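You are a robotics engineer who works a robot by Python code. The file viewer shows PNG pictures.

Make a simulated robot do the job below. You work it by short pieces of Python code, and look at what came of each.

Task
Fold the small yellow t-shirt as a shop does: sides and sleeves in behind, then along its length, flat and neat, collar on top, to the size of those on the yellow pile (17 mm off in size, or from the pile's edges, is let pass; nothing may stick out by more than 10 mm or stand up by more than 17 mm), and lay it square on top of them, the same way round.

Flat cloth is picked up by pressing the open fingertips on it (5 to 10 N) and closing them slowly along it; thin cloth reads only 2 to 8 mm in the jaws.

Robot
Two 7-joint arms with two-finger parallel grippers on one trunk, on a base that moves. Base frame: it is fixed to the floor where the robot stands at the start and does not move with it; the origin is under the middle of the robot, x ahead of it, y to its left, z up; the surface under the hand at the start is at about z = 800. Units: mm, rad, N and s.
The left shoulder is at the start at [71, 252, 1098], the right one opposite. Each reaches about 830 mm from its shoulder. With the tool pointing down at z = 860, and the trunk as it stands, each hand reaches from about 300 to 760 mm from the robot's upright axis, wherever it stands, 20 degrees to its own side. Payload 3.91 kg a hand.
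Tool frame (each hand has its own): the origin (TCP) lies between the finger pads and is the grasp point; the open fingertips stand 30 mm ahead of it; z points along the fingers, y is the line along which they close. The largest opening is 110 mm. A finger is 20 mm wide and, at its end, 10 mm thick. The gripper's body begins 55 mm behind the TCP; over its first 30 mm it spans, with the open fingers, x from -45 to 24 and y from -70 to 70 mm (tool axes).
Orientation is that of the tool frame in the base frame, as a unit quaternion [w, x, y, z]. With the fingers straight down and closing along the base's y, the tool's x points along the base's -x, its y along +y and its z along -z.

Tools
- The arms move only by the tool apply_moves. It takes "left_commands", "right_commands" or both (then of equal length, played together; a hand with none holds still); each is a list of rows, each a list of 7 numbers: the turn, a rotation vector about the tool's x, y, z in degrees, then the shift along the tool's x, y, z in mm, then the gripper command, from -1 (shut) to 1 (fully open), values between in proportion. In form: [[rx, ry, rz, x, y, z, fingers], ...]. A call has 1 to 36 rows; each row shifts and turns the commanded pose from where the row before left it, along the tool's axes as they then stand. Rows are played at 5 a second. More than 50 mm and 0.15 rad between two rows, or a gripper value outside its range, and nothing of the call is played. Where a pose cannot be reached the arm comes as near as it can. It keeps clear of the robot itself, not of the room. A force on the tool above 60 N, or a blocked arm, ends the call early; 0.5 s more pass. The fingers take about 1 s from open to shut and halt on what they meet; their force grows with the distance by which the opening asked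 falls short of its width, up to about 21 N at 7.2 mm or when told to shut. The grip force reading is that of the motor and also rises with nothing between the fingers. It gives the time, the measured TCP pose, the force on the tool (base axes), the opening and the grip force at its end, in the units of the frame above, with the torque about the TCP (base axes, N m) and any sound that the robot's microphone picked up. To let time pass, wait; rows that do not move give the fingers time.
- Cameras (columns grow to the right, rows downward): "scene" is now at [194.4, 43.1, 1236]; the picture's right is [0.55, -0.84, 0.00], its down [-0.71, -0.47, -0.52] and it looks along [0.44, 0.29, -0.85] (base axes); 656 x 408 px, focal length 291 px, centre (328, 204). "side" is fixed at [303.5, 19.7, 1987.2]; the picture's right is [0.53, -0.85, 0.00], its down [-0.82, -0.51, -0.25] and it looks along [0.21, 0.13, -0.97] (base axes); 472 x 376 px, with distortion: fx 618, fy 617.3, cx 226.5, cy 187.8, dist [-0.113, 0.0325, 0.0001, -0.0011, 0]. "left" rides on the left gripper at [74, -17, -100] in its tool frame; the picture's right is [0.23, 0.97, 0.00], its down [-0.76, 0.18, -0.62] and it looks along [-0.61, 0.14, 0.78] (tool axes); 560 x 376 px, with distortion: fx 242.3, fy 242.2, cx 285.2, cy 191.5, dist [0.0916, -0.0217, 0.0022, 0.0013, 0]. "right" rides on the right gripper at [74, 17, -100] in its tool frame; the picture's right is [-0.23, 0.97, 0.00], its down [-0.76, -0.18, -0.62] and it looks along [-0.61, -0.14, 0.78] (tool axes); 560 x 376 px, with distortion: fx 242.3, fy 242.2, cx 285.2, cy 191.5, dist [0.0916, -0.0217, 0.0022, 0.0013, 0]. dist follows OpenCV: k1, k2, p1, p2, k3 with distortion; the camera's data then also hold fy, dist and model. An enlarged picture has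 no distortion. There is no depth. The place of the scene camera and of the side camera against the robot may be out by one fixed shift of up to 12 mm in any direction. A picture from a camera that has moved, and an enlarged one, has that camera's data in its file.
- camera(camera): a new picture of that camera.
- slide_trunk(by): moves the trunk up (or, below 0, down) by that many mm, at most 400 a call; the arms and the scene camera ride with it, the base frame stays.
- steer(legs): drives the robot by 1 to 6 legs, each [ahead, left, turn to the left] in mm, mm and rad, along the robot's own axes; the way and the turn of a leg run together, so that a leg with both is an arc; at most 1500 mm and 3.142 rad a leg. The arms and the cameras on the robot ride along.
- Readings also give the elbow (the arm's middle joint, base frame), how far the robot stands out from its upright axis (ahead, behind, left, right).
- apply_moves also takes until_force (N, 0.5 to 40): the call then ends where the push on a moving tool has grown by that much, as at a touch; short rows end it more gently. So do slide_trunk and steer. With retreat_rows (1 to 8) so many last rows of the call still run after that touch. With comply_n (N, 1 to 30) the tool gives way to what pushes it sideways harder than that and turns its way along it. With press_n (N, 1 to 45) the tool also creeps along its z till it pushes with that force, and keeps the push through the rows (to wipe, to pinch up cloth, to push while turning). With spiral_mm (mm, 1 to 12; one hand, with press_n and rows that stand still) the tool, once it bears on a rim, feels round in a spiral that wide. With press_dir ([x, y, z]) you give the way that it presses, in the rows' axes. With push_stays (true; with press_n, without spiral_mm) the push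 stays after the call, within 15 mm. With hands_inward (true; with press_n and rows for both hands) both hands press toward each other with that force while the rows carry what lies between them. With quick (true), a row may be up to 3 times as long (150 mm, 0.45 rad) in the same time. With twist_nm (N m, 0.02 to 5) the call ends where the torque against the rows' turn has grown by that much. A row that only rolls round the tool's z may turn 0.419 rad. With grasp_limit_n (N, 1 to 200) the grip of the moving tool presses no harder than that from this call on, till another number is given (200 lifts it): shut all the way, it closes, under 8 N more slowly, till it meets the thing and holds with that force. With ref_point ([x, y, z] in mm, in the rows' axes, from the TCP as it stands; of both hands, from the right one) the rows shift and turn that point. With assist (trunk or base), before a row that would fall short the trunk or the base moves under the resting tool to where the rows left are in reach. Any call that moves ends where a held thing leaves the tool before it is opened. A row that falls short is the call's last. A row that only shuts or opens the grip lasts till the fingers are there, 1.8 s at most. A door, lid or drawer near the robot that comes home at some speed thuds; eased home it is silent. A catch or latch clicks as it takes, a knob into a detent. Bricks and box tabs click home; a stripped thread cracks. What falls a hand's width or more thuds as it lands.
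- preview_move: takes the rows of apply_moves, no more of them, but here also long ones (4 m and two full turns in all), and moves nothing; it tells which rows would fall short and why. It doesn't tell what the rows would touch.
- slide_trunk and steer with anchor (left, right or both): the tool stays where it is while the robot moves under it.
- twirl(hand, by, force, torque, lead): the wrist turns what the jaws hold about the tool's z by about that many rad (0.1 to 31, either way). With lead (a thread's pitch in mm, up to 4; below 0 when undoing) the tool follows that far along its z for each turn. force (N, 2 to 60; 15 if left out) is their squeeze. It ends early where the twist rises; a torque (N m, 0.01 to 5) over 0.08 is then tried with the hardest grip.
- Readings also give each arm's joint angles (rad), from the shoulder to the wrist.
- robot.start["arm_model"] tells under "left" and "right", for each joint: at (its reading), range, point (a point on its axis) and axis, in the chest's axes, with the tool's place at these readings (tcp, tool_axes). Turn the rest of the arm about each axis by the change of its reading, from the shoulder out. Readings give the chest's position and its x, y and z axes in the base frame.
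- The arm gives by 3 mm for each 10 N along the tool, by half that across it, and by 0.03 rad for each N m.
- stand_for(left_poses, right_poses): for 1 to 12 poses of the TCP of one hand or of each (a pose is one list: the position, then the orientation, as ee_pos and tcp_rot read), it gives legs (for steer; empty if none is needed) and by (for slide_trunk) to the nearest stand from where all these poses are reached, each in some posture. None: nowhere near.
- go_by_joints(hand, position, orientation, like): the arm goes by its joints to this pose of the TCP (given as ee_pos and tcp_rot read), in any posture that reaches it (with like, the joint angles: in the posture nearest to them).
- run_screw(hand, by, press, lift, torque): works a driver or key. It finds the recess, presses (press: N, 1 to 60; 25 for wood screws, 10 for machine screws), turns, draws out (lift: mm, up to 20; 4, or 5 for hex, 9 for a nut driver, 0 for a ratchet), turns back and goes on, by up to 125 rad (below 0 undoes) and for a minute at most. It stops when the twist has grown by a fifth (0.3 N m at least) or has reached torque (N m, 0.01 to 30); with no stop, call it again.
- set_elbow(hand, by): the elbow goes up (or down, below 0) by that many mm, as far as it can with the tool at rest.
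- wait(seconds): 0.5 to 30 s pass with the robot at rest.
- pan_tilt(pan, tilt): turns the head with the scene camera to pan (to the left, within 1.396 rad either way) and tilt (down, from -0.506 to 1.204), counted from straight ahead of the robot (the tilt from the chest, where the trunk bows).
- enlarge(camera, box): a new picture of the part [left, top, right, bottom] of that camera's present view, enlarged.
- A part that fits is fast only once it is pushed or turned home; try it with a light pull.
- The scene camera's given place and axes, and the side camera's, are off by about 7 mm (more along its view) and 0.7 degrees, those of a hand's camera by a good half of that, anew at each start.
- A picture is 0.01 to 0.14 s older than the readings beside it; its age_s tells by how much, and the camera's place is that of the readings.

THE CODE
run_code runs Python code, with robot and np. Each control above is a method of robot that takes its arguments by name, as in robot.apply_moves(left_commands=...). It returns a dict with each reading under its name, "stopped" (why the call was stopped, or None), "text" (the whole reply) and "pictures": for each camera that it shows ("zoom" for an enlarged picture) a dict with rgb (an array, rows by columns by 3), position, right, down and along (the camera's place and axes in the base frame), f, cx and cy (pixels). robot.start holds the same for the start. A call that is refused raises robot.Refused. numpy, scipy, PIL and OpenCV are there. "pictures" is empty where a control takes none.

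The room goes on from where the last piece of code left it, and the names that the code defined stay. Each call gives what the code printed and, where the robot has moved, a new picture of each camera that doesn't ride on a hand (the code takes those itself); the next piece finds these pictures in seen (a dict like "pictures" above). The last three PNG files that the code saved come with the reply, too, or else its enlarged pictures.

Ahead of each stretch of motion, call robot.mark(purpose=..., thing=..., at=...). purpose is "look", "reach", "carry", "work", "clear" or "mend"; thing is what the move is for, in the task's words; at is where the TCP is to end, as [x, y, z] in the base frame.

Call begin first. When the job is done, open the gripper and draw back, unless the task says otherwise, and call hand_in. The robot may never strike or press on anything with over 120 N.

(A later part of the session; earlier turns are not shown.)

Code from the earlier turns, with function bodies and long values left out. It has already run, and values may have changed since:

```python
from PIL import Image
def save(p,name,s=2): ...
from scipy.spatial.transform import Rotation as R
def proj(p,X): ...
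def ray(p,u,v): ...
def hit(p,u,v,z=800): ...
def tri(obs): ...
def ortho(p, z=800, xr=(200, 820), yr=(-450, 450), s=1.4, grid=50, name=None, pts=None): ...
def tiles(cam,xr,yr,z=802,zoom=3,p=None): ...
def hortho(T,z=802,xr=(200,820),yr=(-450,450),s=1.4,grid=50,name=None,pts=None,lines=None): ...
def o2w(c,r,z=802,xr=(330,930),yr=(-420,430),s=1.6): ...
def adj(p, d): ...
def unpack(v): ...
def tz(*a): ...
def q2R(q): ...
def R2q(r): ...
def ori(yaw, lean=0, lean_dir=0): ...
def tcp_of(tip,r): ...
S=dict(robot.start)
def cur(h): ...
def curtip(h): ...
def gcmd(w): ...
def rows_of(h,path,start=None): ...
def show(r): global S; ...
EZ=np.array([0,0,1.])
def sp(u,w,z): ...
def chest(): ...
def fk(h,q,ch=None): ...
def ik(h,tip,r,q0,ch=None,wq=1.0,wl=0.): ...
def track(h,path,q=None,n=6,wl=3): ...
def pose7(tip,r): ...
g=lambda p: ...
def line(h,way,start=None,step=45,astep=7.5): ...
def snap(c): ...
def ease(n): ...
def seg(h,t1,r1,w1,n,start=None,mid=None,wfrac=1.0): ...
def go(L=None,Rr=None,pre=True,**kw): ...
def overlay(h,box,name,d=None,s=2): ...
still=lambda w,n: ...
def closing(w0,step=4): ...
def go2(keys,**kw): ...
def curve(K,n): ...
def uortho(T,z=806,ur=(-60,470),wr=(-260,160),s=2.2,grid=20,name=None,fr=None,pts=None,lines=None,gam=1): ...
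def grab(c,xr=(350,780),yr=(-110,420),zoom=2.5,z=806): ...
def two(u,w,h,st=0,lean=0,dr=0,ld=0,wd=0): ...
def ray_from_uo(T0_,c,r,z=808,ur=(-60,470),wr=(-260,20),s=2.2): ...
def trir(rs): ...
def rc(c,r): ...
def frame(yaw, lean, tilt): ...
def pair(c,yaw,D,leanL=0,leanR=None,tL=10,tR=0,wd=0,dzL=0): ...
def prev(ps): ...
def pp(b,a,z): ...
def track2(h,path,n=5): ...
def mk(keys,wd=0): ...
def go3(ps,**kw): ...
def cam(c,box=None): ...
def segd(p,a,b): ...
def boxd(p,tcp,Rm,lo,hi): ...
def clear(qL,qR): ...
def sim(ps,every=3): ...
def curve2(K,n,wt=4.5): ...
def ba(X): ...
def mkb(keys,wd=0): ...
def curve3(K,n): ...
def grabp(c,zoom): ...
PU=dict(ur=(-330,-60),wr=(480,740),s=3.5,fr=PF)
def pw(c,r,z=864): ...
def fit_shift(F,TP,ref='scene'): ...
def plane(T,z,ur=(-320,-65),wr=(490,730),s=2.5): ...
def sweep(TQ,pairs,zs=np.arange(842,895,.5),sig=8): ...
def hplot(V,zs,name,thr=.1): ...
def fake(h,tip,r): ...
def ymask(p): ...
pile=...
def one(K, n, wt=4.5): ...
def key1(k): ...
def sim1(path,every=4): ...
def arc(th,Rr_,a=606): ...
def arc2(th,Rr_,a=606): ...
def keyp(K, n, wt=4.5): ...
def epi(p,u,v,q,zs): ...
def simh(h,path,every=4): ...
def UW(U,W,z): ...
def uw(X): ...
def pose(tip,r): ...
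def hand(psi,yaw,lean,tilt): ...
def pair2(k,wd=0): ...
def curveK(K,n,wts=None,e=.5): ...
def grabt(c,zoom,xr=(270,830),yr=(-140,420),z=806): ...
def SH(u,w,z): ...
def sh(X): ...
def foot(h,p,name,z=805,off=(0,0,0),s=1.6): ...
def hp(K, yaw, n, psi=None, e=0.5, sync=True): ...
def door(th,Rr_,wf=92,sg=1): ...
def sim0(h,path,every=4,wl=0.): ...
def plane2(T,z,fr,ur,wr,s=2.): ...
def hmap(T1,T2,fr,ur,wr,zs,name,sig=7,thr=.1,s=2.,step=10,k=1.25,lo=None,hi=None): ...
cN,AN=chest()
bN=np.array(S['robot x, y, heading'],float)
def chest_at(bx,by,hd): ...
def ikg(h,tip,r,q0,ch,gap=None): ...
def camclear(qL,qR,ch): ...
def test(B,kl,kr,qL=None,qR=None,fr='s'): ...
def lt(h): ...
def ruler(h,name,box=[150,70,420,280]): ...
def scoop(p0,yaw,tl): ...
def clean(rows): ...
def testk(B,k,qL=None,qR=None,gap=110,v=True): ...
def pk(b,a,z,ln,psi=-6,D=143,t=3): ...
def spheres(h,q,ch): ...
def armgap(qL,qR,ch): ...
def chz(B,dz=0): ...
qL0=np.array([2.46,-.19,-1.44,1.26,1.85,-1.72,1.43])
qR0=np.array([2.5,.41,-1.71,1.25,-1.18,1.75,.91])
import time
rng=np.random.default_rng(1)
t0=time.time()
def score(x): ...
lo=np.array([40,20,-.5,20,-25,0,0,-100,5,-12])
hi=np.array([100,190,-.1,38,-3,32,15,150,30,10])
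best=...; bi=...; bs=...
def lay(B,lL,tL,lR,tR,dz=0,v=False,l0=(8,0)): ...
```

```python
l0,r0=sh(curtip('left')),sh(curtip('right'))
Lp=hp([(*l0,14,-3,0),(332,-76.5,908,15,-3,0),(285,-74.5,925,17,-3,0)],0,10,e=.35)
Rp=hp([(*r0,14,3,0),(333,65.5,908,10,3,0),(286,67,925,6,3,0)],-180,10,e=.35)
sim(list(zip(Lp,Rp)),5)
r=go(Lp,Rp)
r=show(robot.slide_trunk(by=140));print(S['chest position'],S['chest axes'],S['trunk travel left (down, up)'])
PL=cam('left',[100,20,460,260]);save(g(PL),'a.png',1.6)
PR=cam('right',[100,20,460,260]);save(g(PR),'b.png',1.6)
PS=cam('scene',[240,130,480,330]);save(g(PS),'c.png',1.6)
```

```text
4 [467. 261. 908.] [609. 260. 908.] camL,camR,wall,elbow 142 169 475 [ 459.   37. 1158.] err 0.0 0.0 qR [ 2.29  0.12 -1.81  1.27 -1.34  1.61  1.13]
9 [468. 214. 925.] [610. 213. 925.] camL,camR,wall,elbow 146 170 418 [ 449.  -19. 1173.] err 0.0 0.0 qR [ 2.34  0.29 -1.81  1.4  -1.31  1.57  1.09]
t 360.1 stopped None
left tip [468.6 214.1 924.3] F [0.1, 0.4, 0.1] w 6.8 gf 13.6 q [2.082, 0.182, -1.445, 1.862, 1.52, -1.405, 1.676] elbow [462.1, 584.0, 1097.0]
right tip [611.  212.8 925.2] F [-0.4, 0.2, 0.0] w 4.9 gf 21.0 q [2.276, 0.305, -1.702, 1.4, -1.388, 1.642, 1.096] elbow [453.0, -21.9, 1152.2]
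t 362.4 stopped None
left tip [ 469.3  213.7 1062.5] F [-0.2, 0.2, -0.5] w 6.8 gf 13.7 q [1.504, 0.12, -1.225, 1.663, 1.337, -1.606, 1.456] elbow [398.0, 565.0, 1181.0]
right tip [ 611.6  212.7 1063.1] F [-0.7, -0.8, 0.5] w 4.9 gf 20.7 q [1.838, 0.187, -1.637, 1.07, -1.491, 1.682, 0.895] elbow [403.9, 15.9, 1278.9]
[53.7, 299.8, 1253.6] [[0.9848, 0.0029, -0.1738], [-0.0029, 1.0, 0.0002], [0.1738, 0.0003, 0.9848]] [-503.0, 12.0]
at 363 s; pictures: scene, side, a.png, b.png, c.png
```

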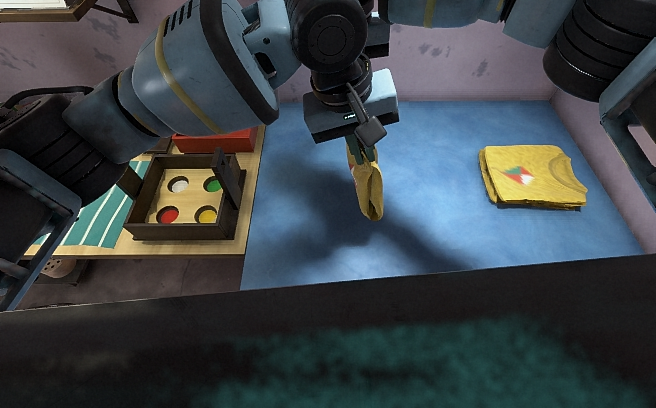

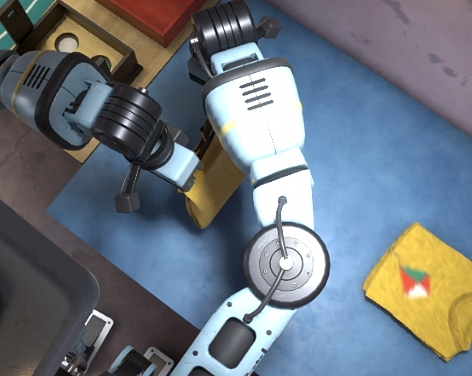

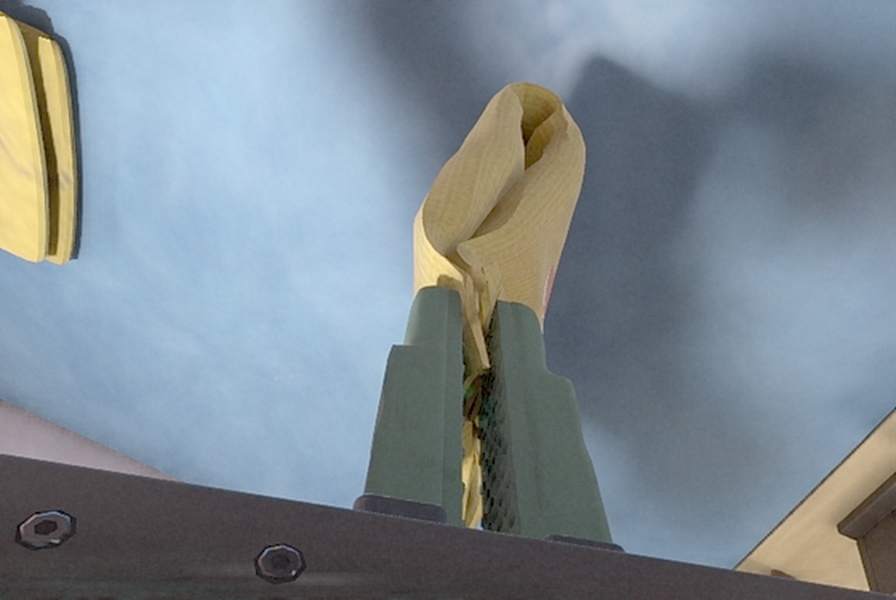

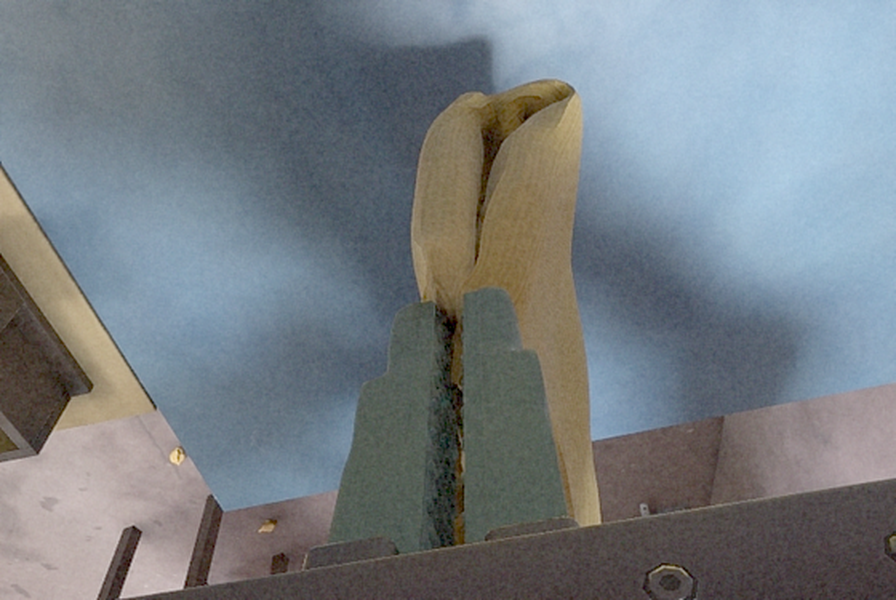

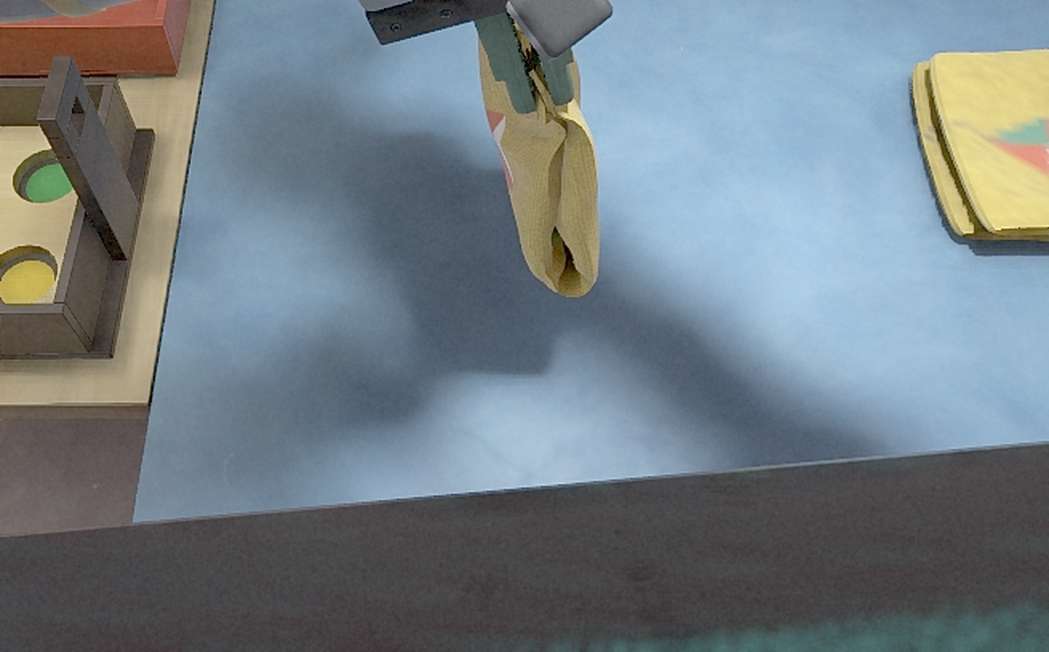

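```python
print(cN,AN.round(3),S['stands out'],S['head pan, tilt'])
cO,AO,bO=cN.copy(),AN.copy(),bN.copy()
cN,AN=chest();bN=np.array(S['robot x, y, heading']);print(cN,bN)
print([p.round(0) for p in fk('left',np.array(S['left_joint angles']))[2]],fk('left',np.array(S['left_joint angles']))[0],S['left_ee_pos'])
qL0=np.array(S['left_joint angles']);qR0=np.array(S['right_joint angles'])
print(armgap(qL0,qR0,None))
for B in[(92,62,-.28),(110,62,-.28),(130,62,-.28),(130,80,-.3),(150,70,-.28),(110,40,-.25),(100,20,-.2)]:
    for a in[(32,-15,22,8),(28,-10,15,3)]:
        print(B,a,lay(B,*a,l0=(20,3)))
```

```text
[ 103.7  186.9 1108.1] [[ 0.867 -0.003  0.498]
 [ 0.002  1.     0.002]
 [-0.498  0.     0.867]] [660.0, 280.0, 320.0, 360.0] [-0.098, 1.0]
[  53.7  299.8 1253.6] [ 56.8   301.6     0.006]
[array([  73.,  482., 1250.]), array([  73.,  552., 1250.]), array([ 169.,  564., 1226.]), array([ 399.,  565., 1180.]), array([ 439.,  473., 1206.]), array([ 460.,  277., 1273.]), array([ 463.,  261., 1220.])] [ 468.538  222.333 1091.062] [468.0, 222.3, 1091.2]
(np.float64(32.59933546042117), (14, 7), np.float64(383.062974249843))
(92, 62, -0.28) (32, -15, 22, 8) (np.float64(11.4), np.float64(22.8), array([ -6., -26., -26., -18., -15.]), np.float64(50.0))
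(92, 62, -0.28) (28, -10, 15, 3) (np.float64(22.2), np.float64(8.7), array([ -6.,  -6., -17., -28., -16.]), np.float64(36.0))
(110, 62, -0.28) (32, -15, 22, 8) (np.float64(8.8), np.float64(10.3), array([ 16.,  10.,  -2., -13., -13.]), np.float64(50.0))
(110, 62, -0.28) (28, -10, 15, 3) (np.float64(19.2), np.float64(0.0), array([16., 14.,  5., -6.,  1.]), np.float64(35.0))
(130, 62, -0.28) (32, -15, 22, 8) (np.float64(6.8), np.float64(0.0), array([27., 28., 20., 10.,  5.]), np.float64(49.0))
(130, 62, -0.28) (28, -10, 15, 3) (np.float64(16.7), np.float64(0.0), array([27., 26., 20., 13., 18.]), np.float64(29.0))
(130, 80, -0.3) (32, -15, 22, 8) (np.float64(16.7), np.float64(2.3), array([ 24.,  20.,  11., -11.,  -8.]), np.float64(49.0))
(130, 80, -0.3) (28, -10, 15, 3) (np.float64(26.3), np.float64(0.0), array([24., 19., 12.,  3., 17.]), np.float64(35.0))
(150, 70, -0.28) (32, -15, 22, 8) (np.float64(12.3), np.float64(0.0), array([33., 36., 33., 29., 30.]), np.float64(49.0))
(150, 70, -0.28) (28, -10, 15, 3) (np.float64(21.5), np.float64(0.0), array([33., 34., 28., 24., 34.]), np.float64(9.0))
(110, 40, -0.25) (32, -15, 22, 8) (np.float64(0.0), np.float64(3.6), array([ 24.,  22.,  13.,  -8., -13.]), np.float64(49.0))
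(110, 40, -0.25) (28, -10, 15, 3) (np.float64(9.0), np.float64(0.0), array([24., 22., 18.,  9.,  8.]), np.float64(32.0))
(100, 20, -0.2) (32, -15, 22, 8) (np.float64(0.0), np.float64(1.4), array([26., 28., 20., -3., -4.]), np.float64(49.0))
(100, 20, -0.2) (28, -10, 15, 3) (np.float64(7.0), np.float64(0.0), array([26., 27., 24., 17., 15.]), np.float64(11.0))
at 363 s; pictures: none, as the robot has not moved
```

```python
for B in[(135,45,-.26),(140,40,-.26),(140,30,-.24),(130,30,-.24),(145,50,-.28),(135,20,-.22)]:
    for a in[(32,-15,22,6),(32,-12,25,6)]:
        print(B,a,lay(B,*a,l0=(20,3)))
lay((140,40,-.26),32,-15,22,6,l0=(20,3),v=True)
save(g(cam('right')),'a.png',1.8);save(g(cam('side',[0,180,240,376])),'b.png',1.8)
```

```text
(135, 45, -0.26) (32, -15, 22, 6) (np.float64(0.0), np.float64(0.0), array([32., 35., 33., 29., 21.]), np.float64(35.0))
(135, 45, -0.26) (32, -12, 25, 6) (np.float64(0.0), np.float64(0.0), array([32., 30., 23., 15.,  8.]), np.float64(43.0))
(140, 40, -0.26) (32, -15, 22, 6) (np.float64(0.0), np.float64(0.0), array([34., 38., 38., 34., 26.]), np.float64(24.0))
(140, 40, -0.26) (32, -12, 25, 6) (np.float64(0.0), np.float64(0.0), array([34., 33., 28., 20., 13.]), np.float64(32.0))
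(140, 30, -0.24) (32, -15, 22, 6) (np.float64(0.0), np.float64(0.0), array([36., 40., 43., 40., 32.]), np.float64(10.0))
(140, 30, -0.24) (32, -12, 25, 6) (np.float64(0.0), np.float64(0.0), array([36., 37., 33., 26., 19.]), np.float64(19.0))
(130, 30, -0.24) (32, -15, 22, 6) (np.float64(0.0), np.float64(0.0), array([33., 37., 37., 32., 25.]), np.float64(24.0))
(130, 30, -0.24) (32, -12, 25, 6) (np.float64(0.0), np.float64(0.0), array([33., 32., 26., 18., 12.]), np.float64(32.0))
(145, 50, -0.28) (32, -15, 22, 6) (np.float64(0.0), np.float64(0.0), array([33., 37., 35., 31., 23.]), np.float64(31.0))
(145, 50, -0.28) (32, -12, 25, 6) (np.float64(0.0), np.float64(0.0), array([33., 32., 25., 17., 10.]), np.float64(39.0))
(135, 20, -0.22) (32, -15, 22, 6) (np.float64(0.0), np.float64(0.0), array([37., 41., 46., 42., 35.]), np.float64(4.0))
(135, 20, -0.22) (32, -12, 25, 6) (np.float64(0.0), np.float64(0.0), array([37., 38., 35., 28., 21.]), np.float64(12.0))
-70 e 0.0 0.0 arm 34 wall 75 (14, 7) [ 1.42  0.25 -1.24  1.82  1.23 -1.53  1.64] [ 1.78  0.08 -1.65  0.99 -1.5   1.6   0.76]
-135 e 0.0 0.0 arm 38 wall 55 (14, 6) [ 1.35  0.12 -1.33  1.71  1.03 -1.38  1.68] [ 1.75  0.14 -1.75  1.   -1.56  1.6   0.71]
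-200 e 0.0 0.0 arm 38 wall 43 (10, 6) [ 1.26 -0.03 -1.43  1.5   0.82 -1.19  1.72] [ 1.68  0.17 -1.85  0.95 -1.65  1.55  0.65]
-245 e 0.0 0.0 arm 34 wall 52 (10, 6) [ 1.17 -0.16 -1.5   1.25  0.67 -1.    1.73] [ 1.57  0.15 -1.91  0.79 -1.72  1.47  0.58]
-295 e 0.0 0.0 arm 26 wall 24 (10, 6) [ 1.18 -0.35 -1.5   0.97  0.72 -0.93  1.66] [ 1.57  0.23 -1.91  0.8  -1.73  1.45  0.51]
at 365 s; pictures: a.png, b.png
```

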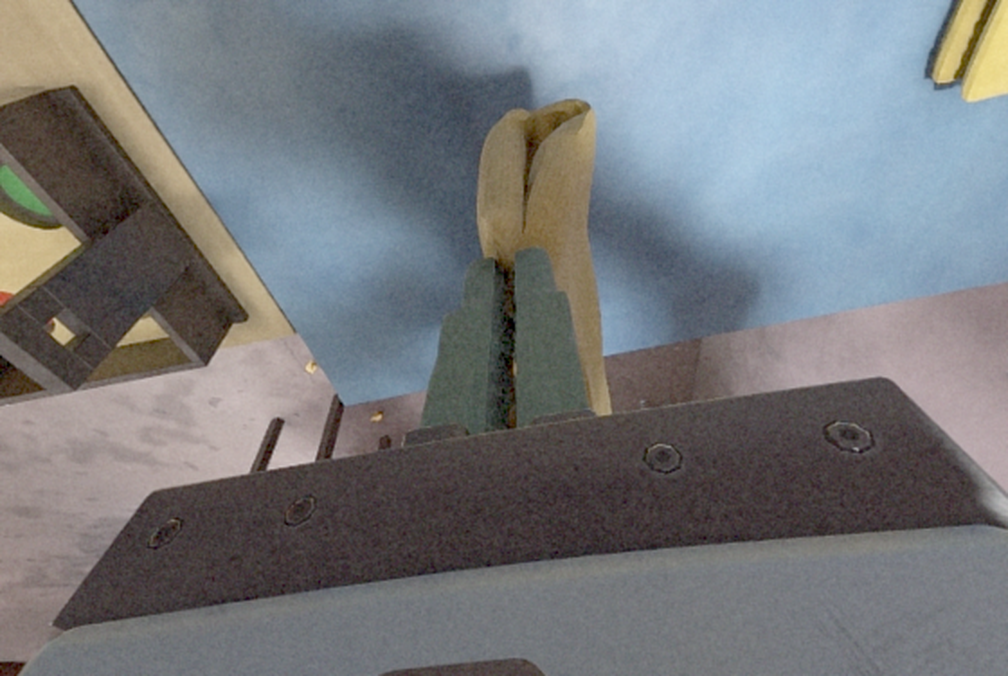

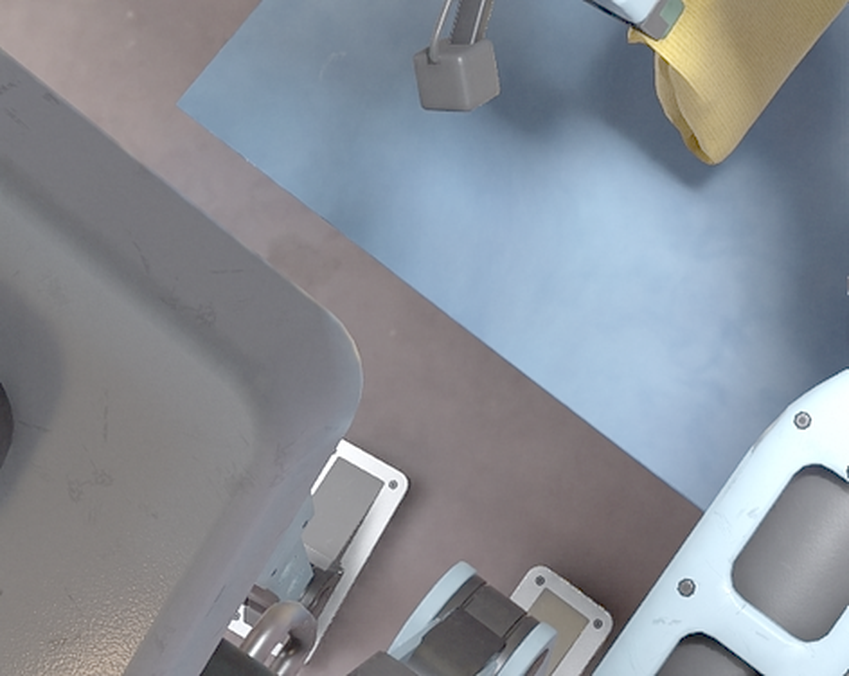

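```python
r=show(robot.steer(legs=[[110,-240,-.28]]));print(S['robot x, y, heading'],ba(curtip('left')),ba(curtip('right')),S['chest position'])
print(armgap(np.array(S['left_joint angles']),np.array(S['right_joint angles']),None))
PL=cam('left');save(g(PL),'a.png',1.6)
PR=cam('right');save(g(PR),'b.png',1.6)
PS=cam('scene',[220,90,500,300]);save(g(PS),'c.png',1.6)
```

```text
t 367.6 stopped None
left tip [ 505.8 -143.6 1064.1] F [0.2, 0.2, -0.4] w 6.8 gf 14.5 q [1.508, 0.12, -1.225, 1.667, 1.337, -1.606, 1.459] elbow [533.0, 214.0, 1180.9]
right tip [ 643.  -182.4 1064.5] F [-0.8, 0.1, 0.2] w 4.6 gf 20.8 q [1.84, 0.185, -1.637, 1.068, -1.491, 1.684, 0.894] elbow [391.1, -315.1, 1278.9]
[131.1, 49.7, -0.273] [ -90.   518.1 1064.1] [-114.2  658.5 1064.5] [128.6, 51.5, 1253.2]
(np.float64(31.984432825979326), (14, 7), np.float64(49.86819391487258))
at 368 s; pictures: scene, side, a.png, b.png, c.png
```

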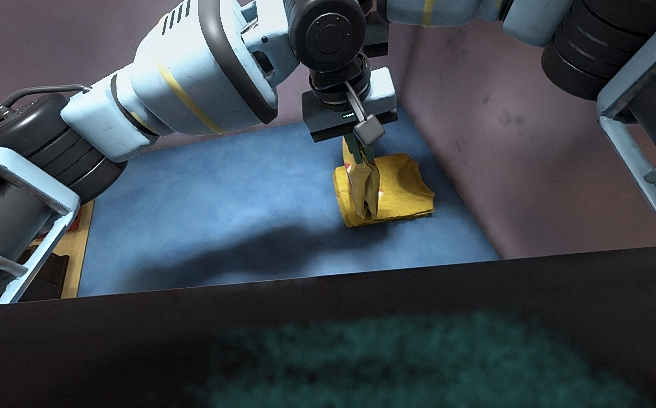

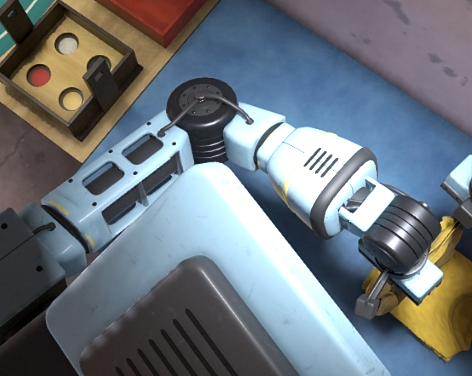

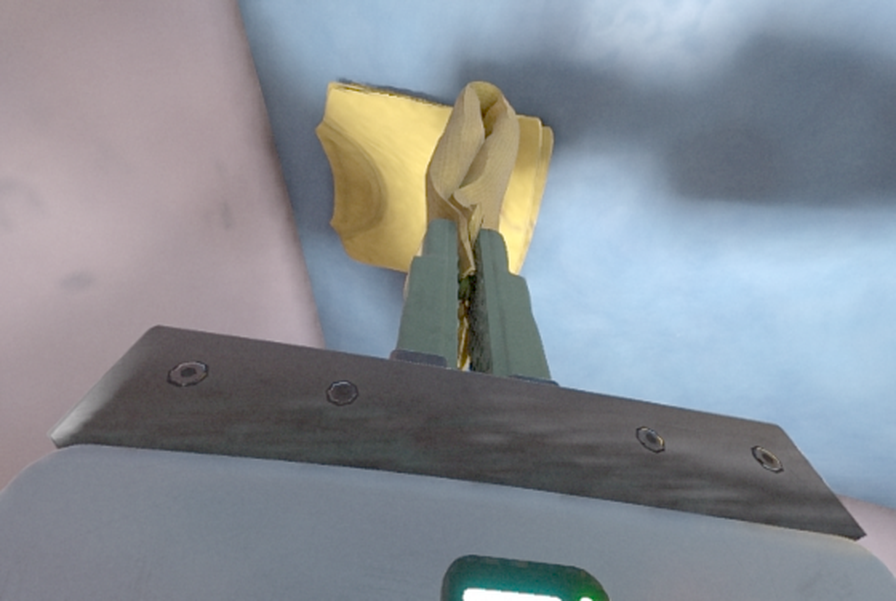

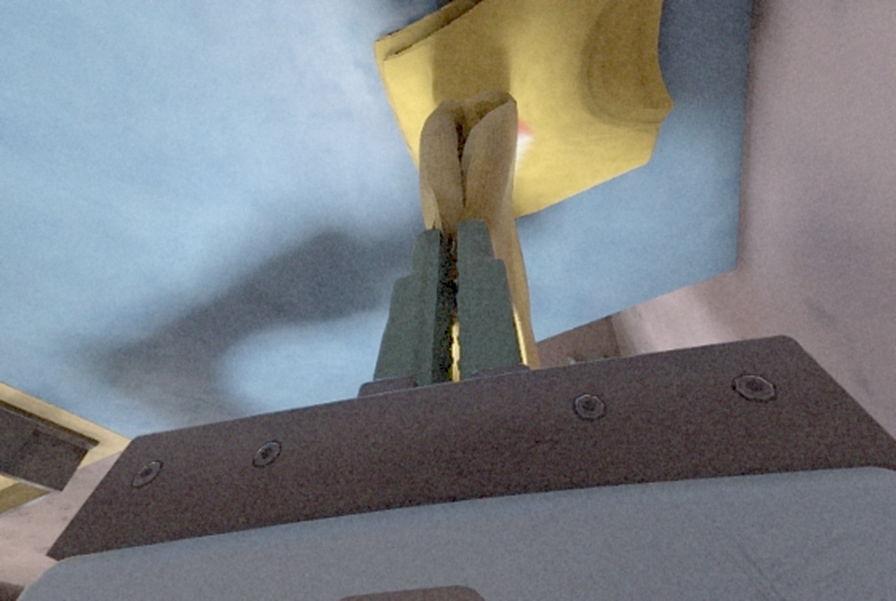

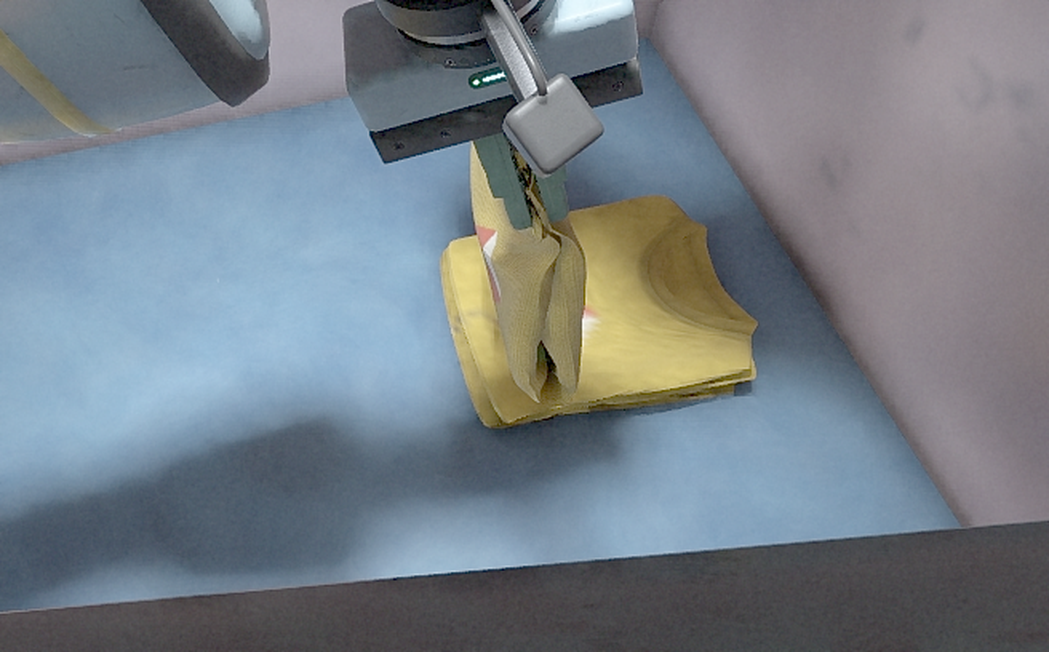

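```python
TLp=grabp('left',3);TRp=grabp('right',3);Tcp=grabp('scene',5);Tsp=grabp('side',4)
P2=dict(PU);P2.update(s=2.1,ur=(-325,-55),wr=(490,720))
def quad(Ts_,zs,name,K=P2,lines=None,gam=.7):
    ims=[]
    for T,z in zip(Ts_,zs):
        uortho(T,z=z,name='t.png',lines=lines or pile,grid=20,gam=gam,**K);ims.append(Image.open('t.png').copy())
    W_,H_=ims[0].size;I=Image.new('RGB',(2*W_,((len(ims)+1)//2)*H_))
    for i,m in enumerate(ims): I.paste(m,((i%2)*W_,(i//2)*H_))
    I.save(name)
quad([TLp,TRp,Tcp,Tsp],[840]*4,'a.png')
PL=cam('left',[230,30,370,124]);save(g(PL),'b.png',1.6)
PS=cam('scene',[330,170,410,230]);save(g(PS),'c.png',1.4);print(PS['rgb'].shape,PL['rgb'].shape)
```

```text
(408, 656, 3) (375, 560, 3)
at 368 s; pictures: a.png, b.png, c.png
```

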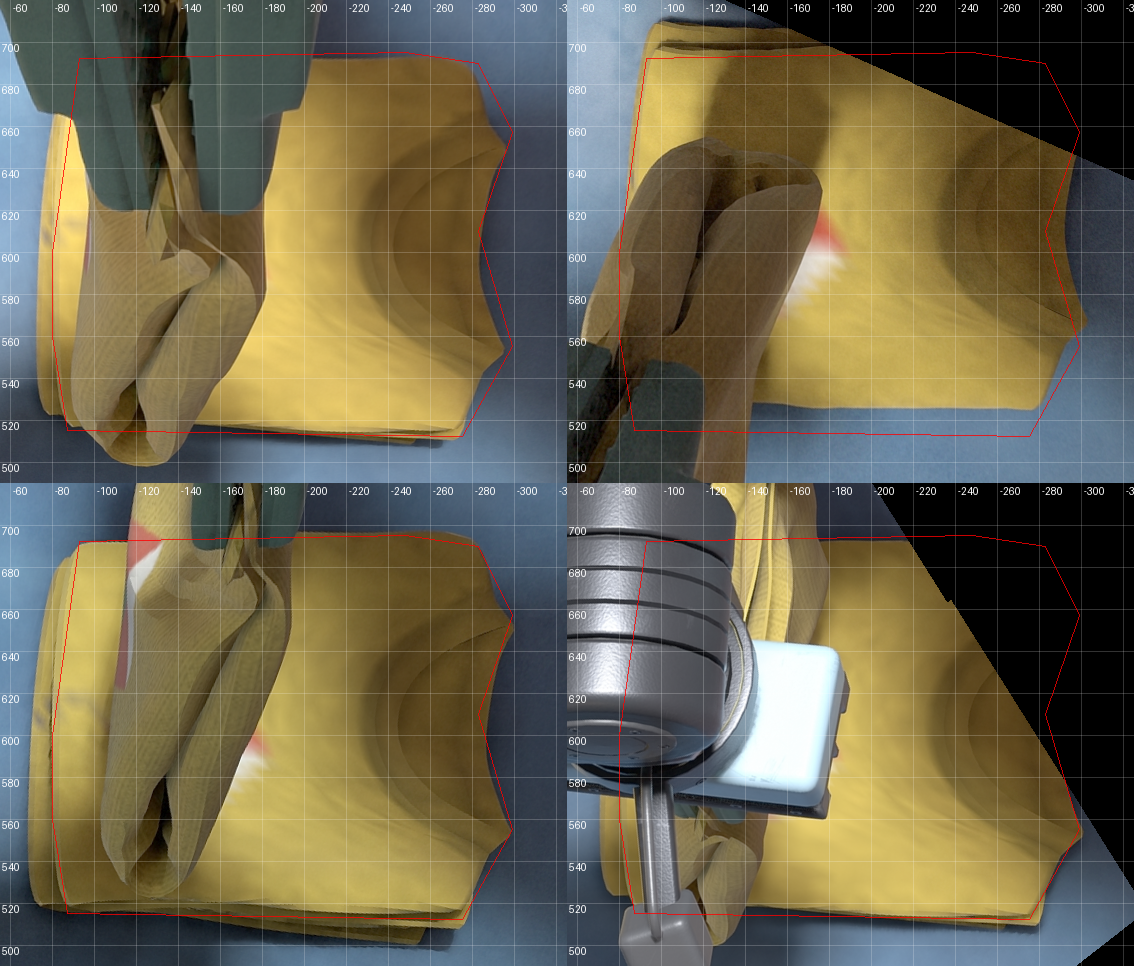

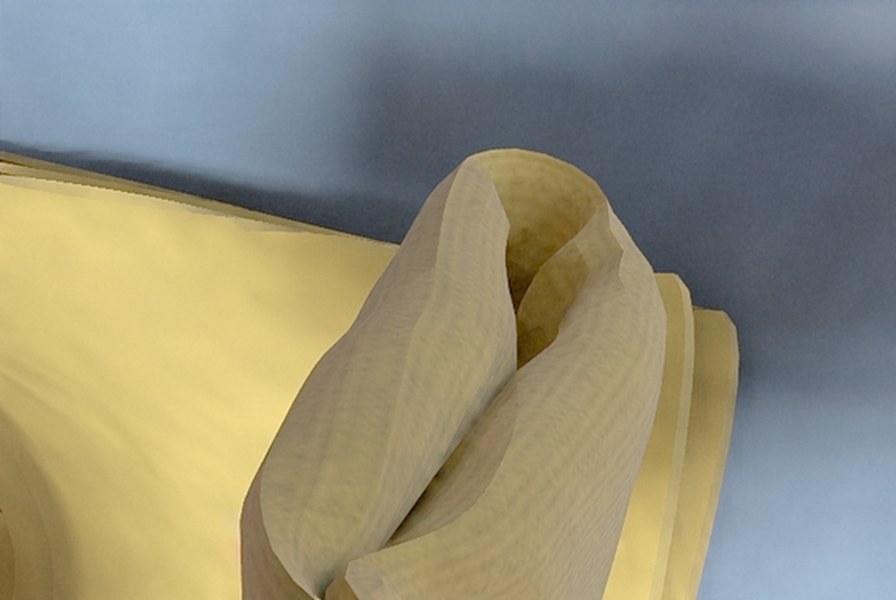

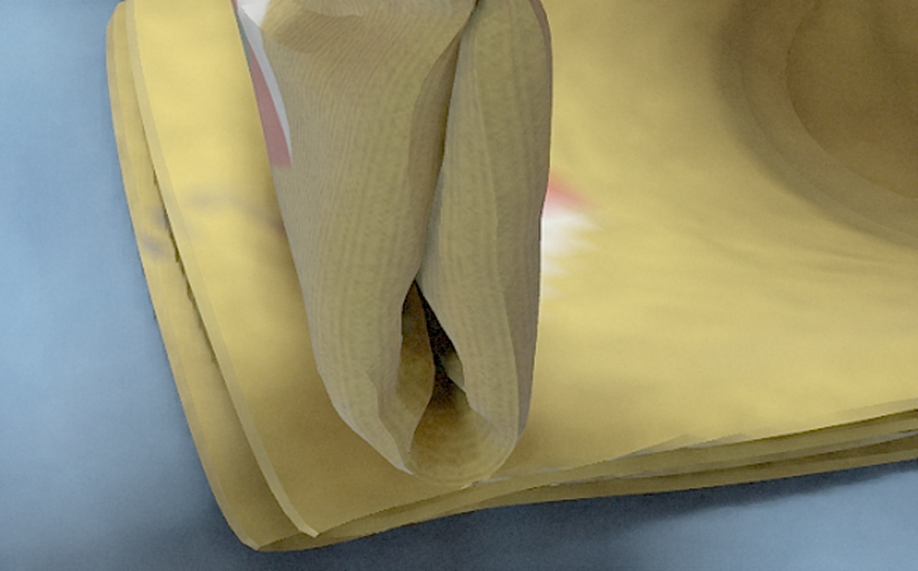

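```python
X,e=tri([(PL,518/1.6,150/1.6),(PS,460/1.4,484/1.4)]);print(ba(X),e)
X2,e=tri([(PL,620/1.6,252/1.6),(PS,381/1.4,425/1.4)]);print(ba(X2),e)
# far lower corner from the right camera, on the plane through the far side of the packet
PRz=cam('right',[230,30,370,124]);save(g(PRz),'a.png',1.6)
ef=(curtip('right')-curtip('left'));ef[2]=0;ef/=np.linalg.norm(ef)
for uv in[(505/1.6,92/1.6),(455/1.6,100/1.6)]:
    for z in(875,885,895): print(z,ba(hit(PR,*uv,z)))
print(ba(curtip('left')),ba(curtip('right')),ba(PR['position']))
def k_now():
    l,r_=curtip('left'),curtip('right');d=r_-l;psi=np.degrees(np.arctan2(d[1],d[0]))
    Rz=R.from_euler('z',psi,degrees=True);ef,eu=Rz.apply([1,0,0]),Rz.apply([0,1,0]);o=[]
    for h in('left','right'):
        z=-cur(h)[1].apply([0,0,1]);o.append((np.degrees(np.arcsin(z@eu)),np.degrees(np.arcsin(z@ef))))
    return np.array([*(l+r_)/2,psi,np.hypot(d[0],d[1]),o[0][0],o[1][0],o[0][1],o[1][1]])
print(k_now().round(1))
```

```text
[-109.1  488.6  906.3] [2.905113705987883, 2.905113705987835]
[-90.6 497.5 923.5] [0.5386943488136375, 0.5386943488135676]
875 [-171.2  648.4  875. ]
885 [-170.   651.2  885. ]
895 [-168.8  654.   895. ]
875 [-136.   659.3  875. ]
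885 [-136.   661.7  885. ]
895 [-135.9  664.2  895. ]
[ -90.   518.1 1064.1] [-114.2  658.5 1064.5] [-133.8  736.3 1191.2]
[ 574.4 -163.  1064.3  -15.8  142.5   16.6    5.7   -2.7    3. ]
at 368 s; pictures: a.png
```

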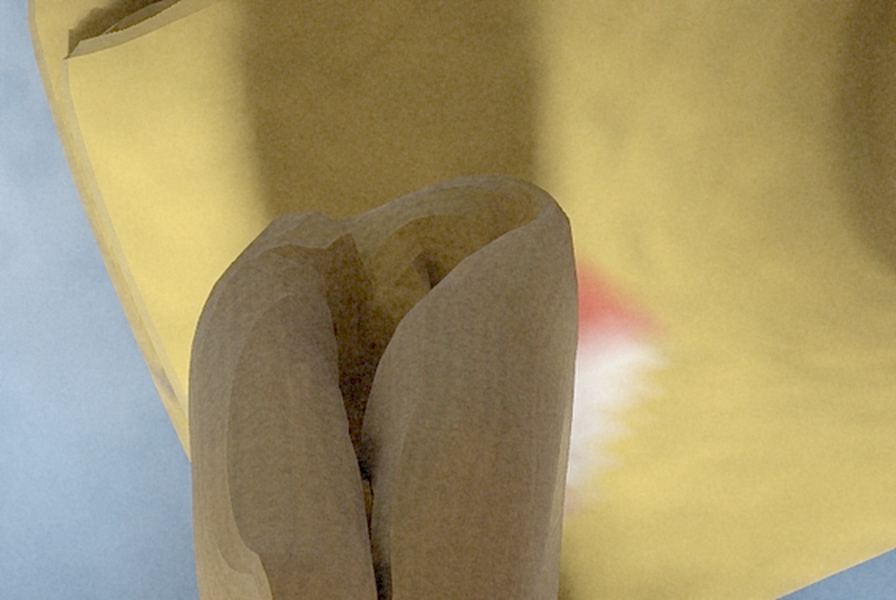

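```python
def simk(ps,every=3):
    qL,qR=np.array(S['left_joint angles']),np.array(S['right_joint angles'])
    for i,(a,b) in enumerate(ps):
        qL,e1=ik('left',a[0],a[1],qL,wl=.5);qR,e2=ik('right',b[0],b[1],qR,wl=.5)
        if i%every==every-1 or i==len(ps)-1:
            d,ij,wg=armgap(qL,qR,None);print(i,ba((a[0]+b[0])/2),'e %.1f %.1f arm %.0f wall %.0f'%(e1,e2,d,wg),ij,qL.round(2),qR.round(2))
def kk(b,a,z,psi,lL,lR,tL=-3,tR=3,D=142): return (*pp(b,a,z),psi,D,lL,lR,tL,tR)
K1=[k_now(),kk(-58,600,1050,-11,19,2),kk(-31,608,1018,-7.5,21,-2),kk(-36,609,991,-6,22,-2),kk(-75,609,984,-6,23,2),kk(-138,608,980,-6,25,9,-6,4),kk(-178,607,952,-6,28,14,-9,5),kk(-205,606,921,-6,30,18,-12,5.5)]
ps=[pair2(k) for k in curveK(K1,30,e=.35)]
simk(ps);print(prev(ps))
```

```text
2 [ -78.7  594.4 1059.6] e 0.0 0.0 arm 34 wall 70 (14, 7) [ 1.52  0.2  -1.26  1.73  1.36 -1.55  1.51] [ 1.85  0.12 -1.68  1.01 -1.44  1.63  0.84]
5 [ -55.   600.9 1048.1] e 0.0 0.0 arm 37 wall 91 (14, 7) [ 1.51  0.29 -1.28  1.8   1.35 -1.49  1.55] [ 1.84  0.06 -1.7   0.94 -1.41  1.58  0.79]
8 [ -32.   607.5 1023.6] e 0.0 0.0 arm 42 wall 110 (14, 7) [ 1.47  0.37 -1.31  1.85  1.31 -1.42  1.57] [ 1.79  0.   -1.7   0.86 -1.39  1.52  0.72]
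11 [-36.4 609.  990.7] e 0.0 0.0 arm 44 wall 112 (14, 7) [ 1.42  0.37 -1.36  1.84  1.24 -1.35  1.59] [ 1.74 -0.01 -1.72  0.84 -1.41  1.47  0.66]
14 [-72.7 609.  984.2] e 0.0 0.0 arm 40 wall 95 (14, 7) [ 1.42  0.27 -1.38  1.74  1.21 -1.32  1.6 ] [ 1.75  0.05 -1.76  0.88 -1.44  1.49  0.66]
17 [-109.8  608.6  982.1] e 0.0 0.0 arm 35 wall 80 (10, 7) [ 1.42  0.17 -1.4   1.66  1.17 -1.29  1.62] [ 1.76  0.09 -1.8   0.9  -1.46  1.51  0.64]
20 [-143.2  607.9  978.7] e 0.0 0.0 arm 30 wall 70 (10, 7) [ 1.43  0.09 -1.42  1.58  1.12 -1.26  1.65] [ 1.77  0.12 -1.84  0.9  -1.48  1.53  0.62]
23 [-170.1  607.2  959.4] e 0.0 0.0 arm 30 wall 67 (10, 7) [ 1.39  0.03 -1.45  1.51  1.03 -1.19  1.68] [ 1.74  0.13 -1.88  0.88 -1.52  1.53  0.59]
26 [-190.5  606.6  939.4] e 0.0 0.0 arm 28 wall 66 (10, 6) [ 1.36 -0.02 -1.48  1.45  0.96 -1.12  1.71] [ 1.71  0.13 -1.91  0.85 -1.56  1.52  0.58]
29 [-205.  606.  921.] e 0.0 0.0 arm 27 wall 68 (10, 6) [ 1.33 -0.06 -1.51  1.4   0.89 -1.08  1.73] [ 1.67  0.12 -1.92  0.81 -1.6   1.51  0.56]
every row is in reach
at 368 s; pictures: scene, side
```

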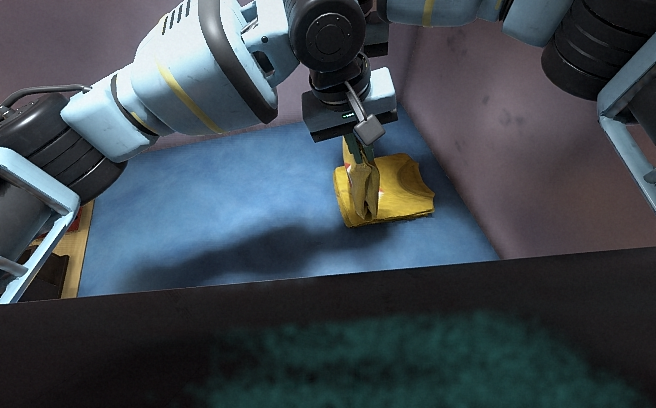

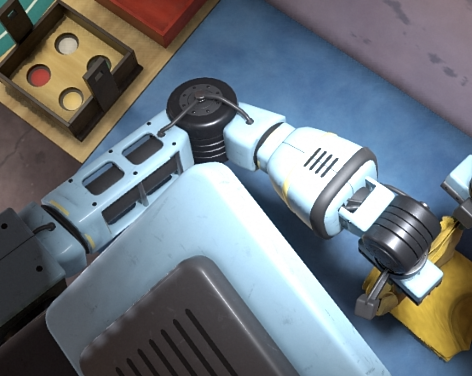

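```python
K1=[k_now(),kk(-58,600,1050,-11,19,2),kk(-31,608,1018,-7.5,21,-2),kk(-36,609,991,-6,22,-2),kk(-75,609,984,-6,23,2),kk(-130,608,980,-6,25,8,-5,4)]
ps=[pair2(k) for k in curveK(K1,22,e=.35)]
robot.mark(purpose='carry',thing='folded small yellow t-shirt, laying it on the yellow pile',at=[float(x) for x in tcp_of(pp(-243,533,868),hand(-6,0,32,-15))])
r=go3(ps)
print(k_now().round(1),ba(curtip('left')),ba(curtip('right')),armgap(np.array(S['left_joint angles']),np.array(S['right_joint angles']),None))
PL=cam('left',[130,0,490,240]);save(g(PL),'a.png',1.6)
PR=cam('right',[70,0,430,240]);save(g(PR),'b.png',1.6)
PS=cam('scene',[290,120,470,250]);save(g(PS),'c.png',1.6)
```

```text
t 373.0 stopped None
left tip [ 521.2 -184.5  980.1] F [0.5, 0.2, -0.6] w 6.8 gf 14.0 q [1.319, 0.101, -1.288, 1.602, 1.066, -1.367, 1.576] elbow [511.8, 212.1, 1121.1]
right tip [ 661.4 -200.3  980.2] F [-0.2, 0.2, 0.1] w 4.6 gf 20.7 q [1.71, 0.117, -1.709, 0.899, -1.583, 1.578, 0.627] elbow [398.9, -294.1, 1234.9]
[ 591.3 -192.4  980.1   -6.5  141.1   24.7    8.    -5.     3.9] [-129.   537.6  980.1] [-130.1  678.7  980.2] (np.float64(30.57501044666509), (10, 7), np.float64(72.186405867247))
at 373 s; pictures: scene, side, a.png, b.png, c.png
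```

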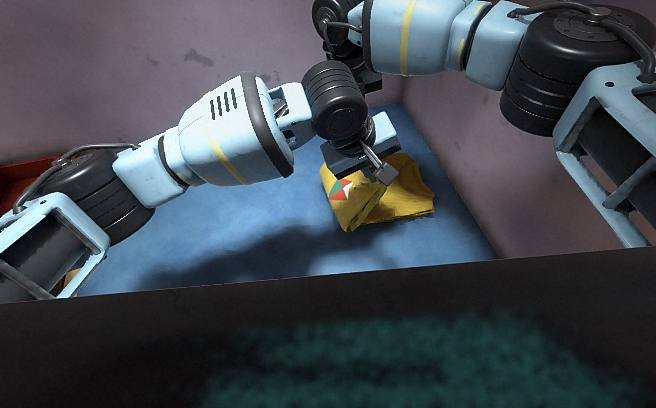

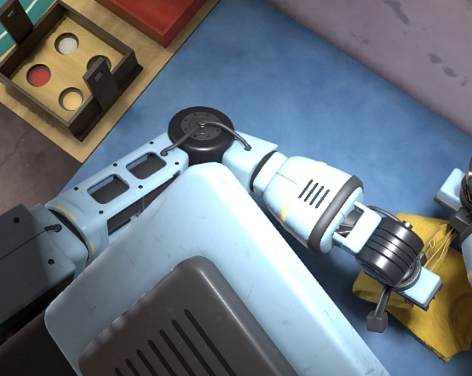

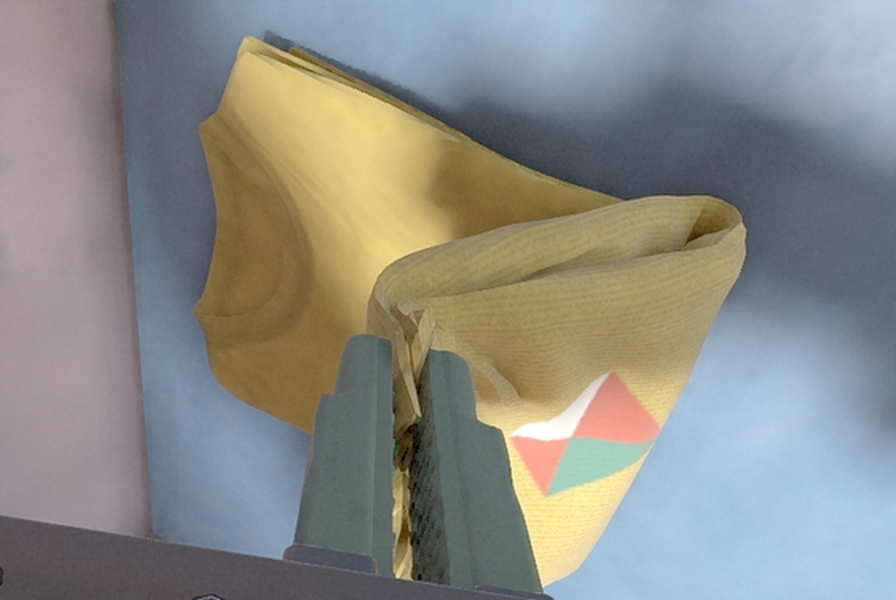

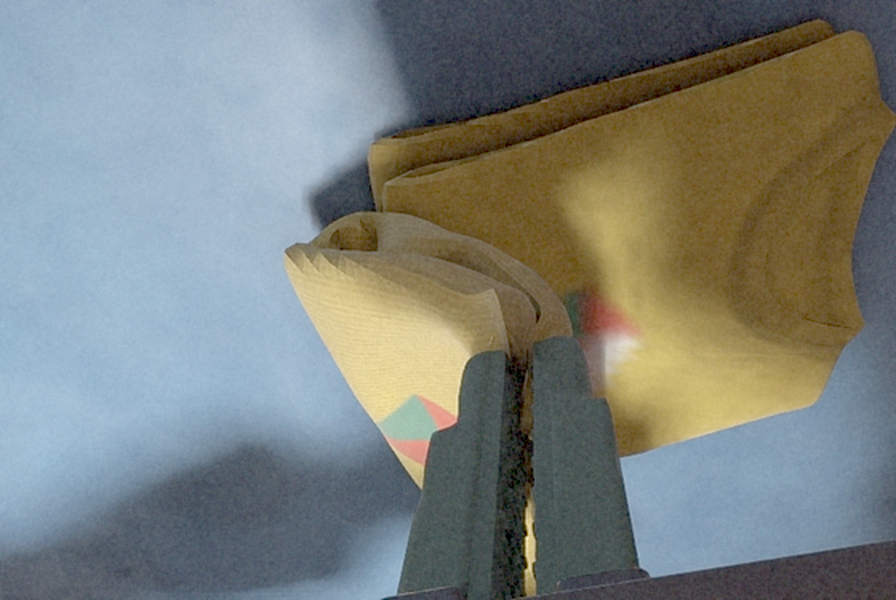

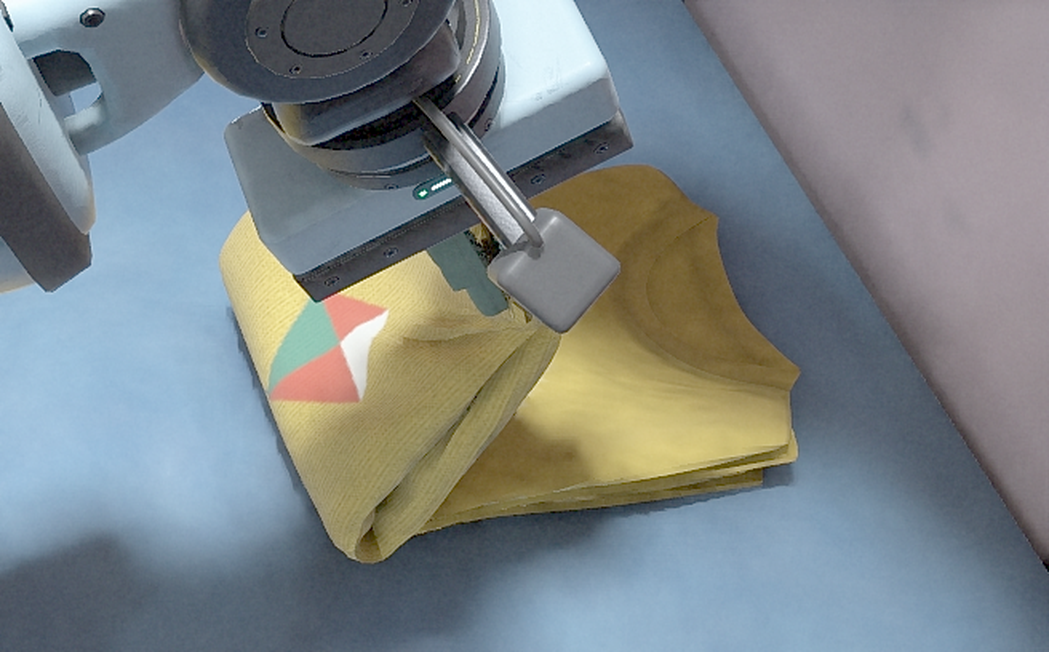

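```python
TLp=grabp('left',3);TRp=grabp('right',3);Tcp=grabp('scene',5);Tsp=grabp('side',4)
P3=dict(PU);P3.update(s=2.0,ur=(-315,-30),wr=(480,720))
def grabq(c,zoom): return grabt(c,zoom,xr=(470,720),yr=(-390,-80),z=850)
TLp=grabq('left',3);TRp=grabq('right',3);Tcp=grabq('scene',5);Tsp=grabq('side',4)
quad([TLp,TRp,Tcp,Tsp],[840]*4,'a.png',K=P3)
X,e=tri([(PL,735/1.6,210/1.6),(PS,362/1.6,560/1.6)]);print(ba(X),e)
```

```text
[-69.2 507.1 843.1] [1.1033360828233263, 1.1033360828233227]
at 373 s; pictures: t.png, a.png
```

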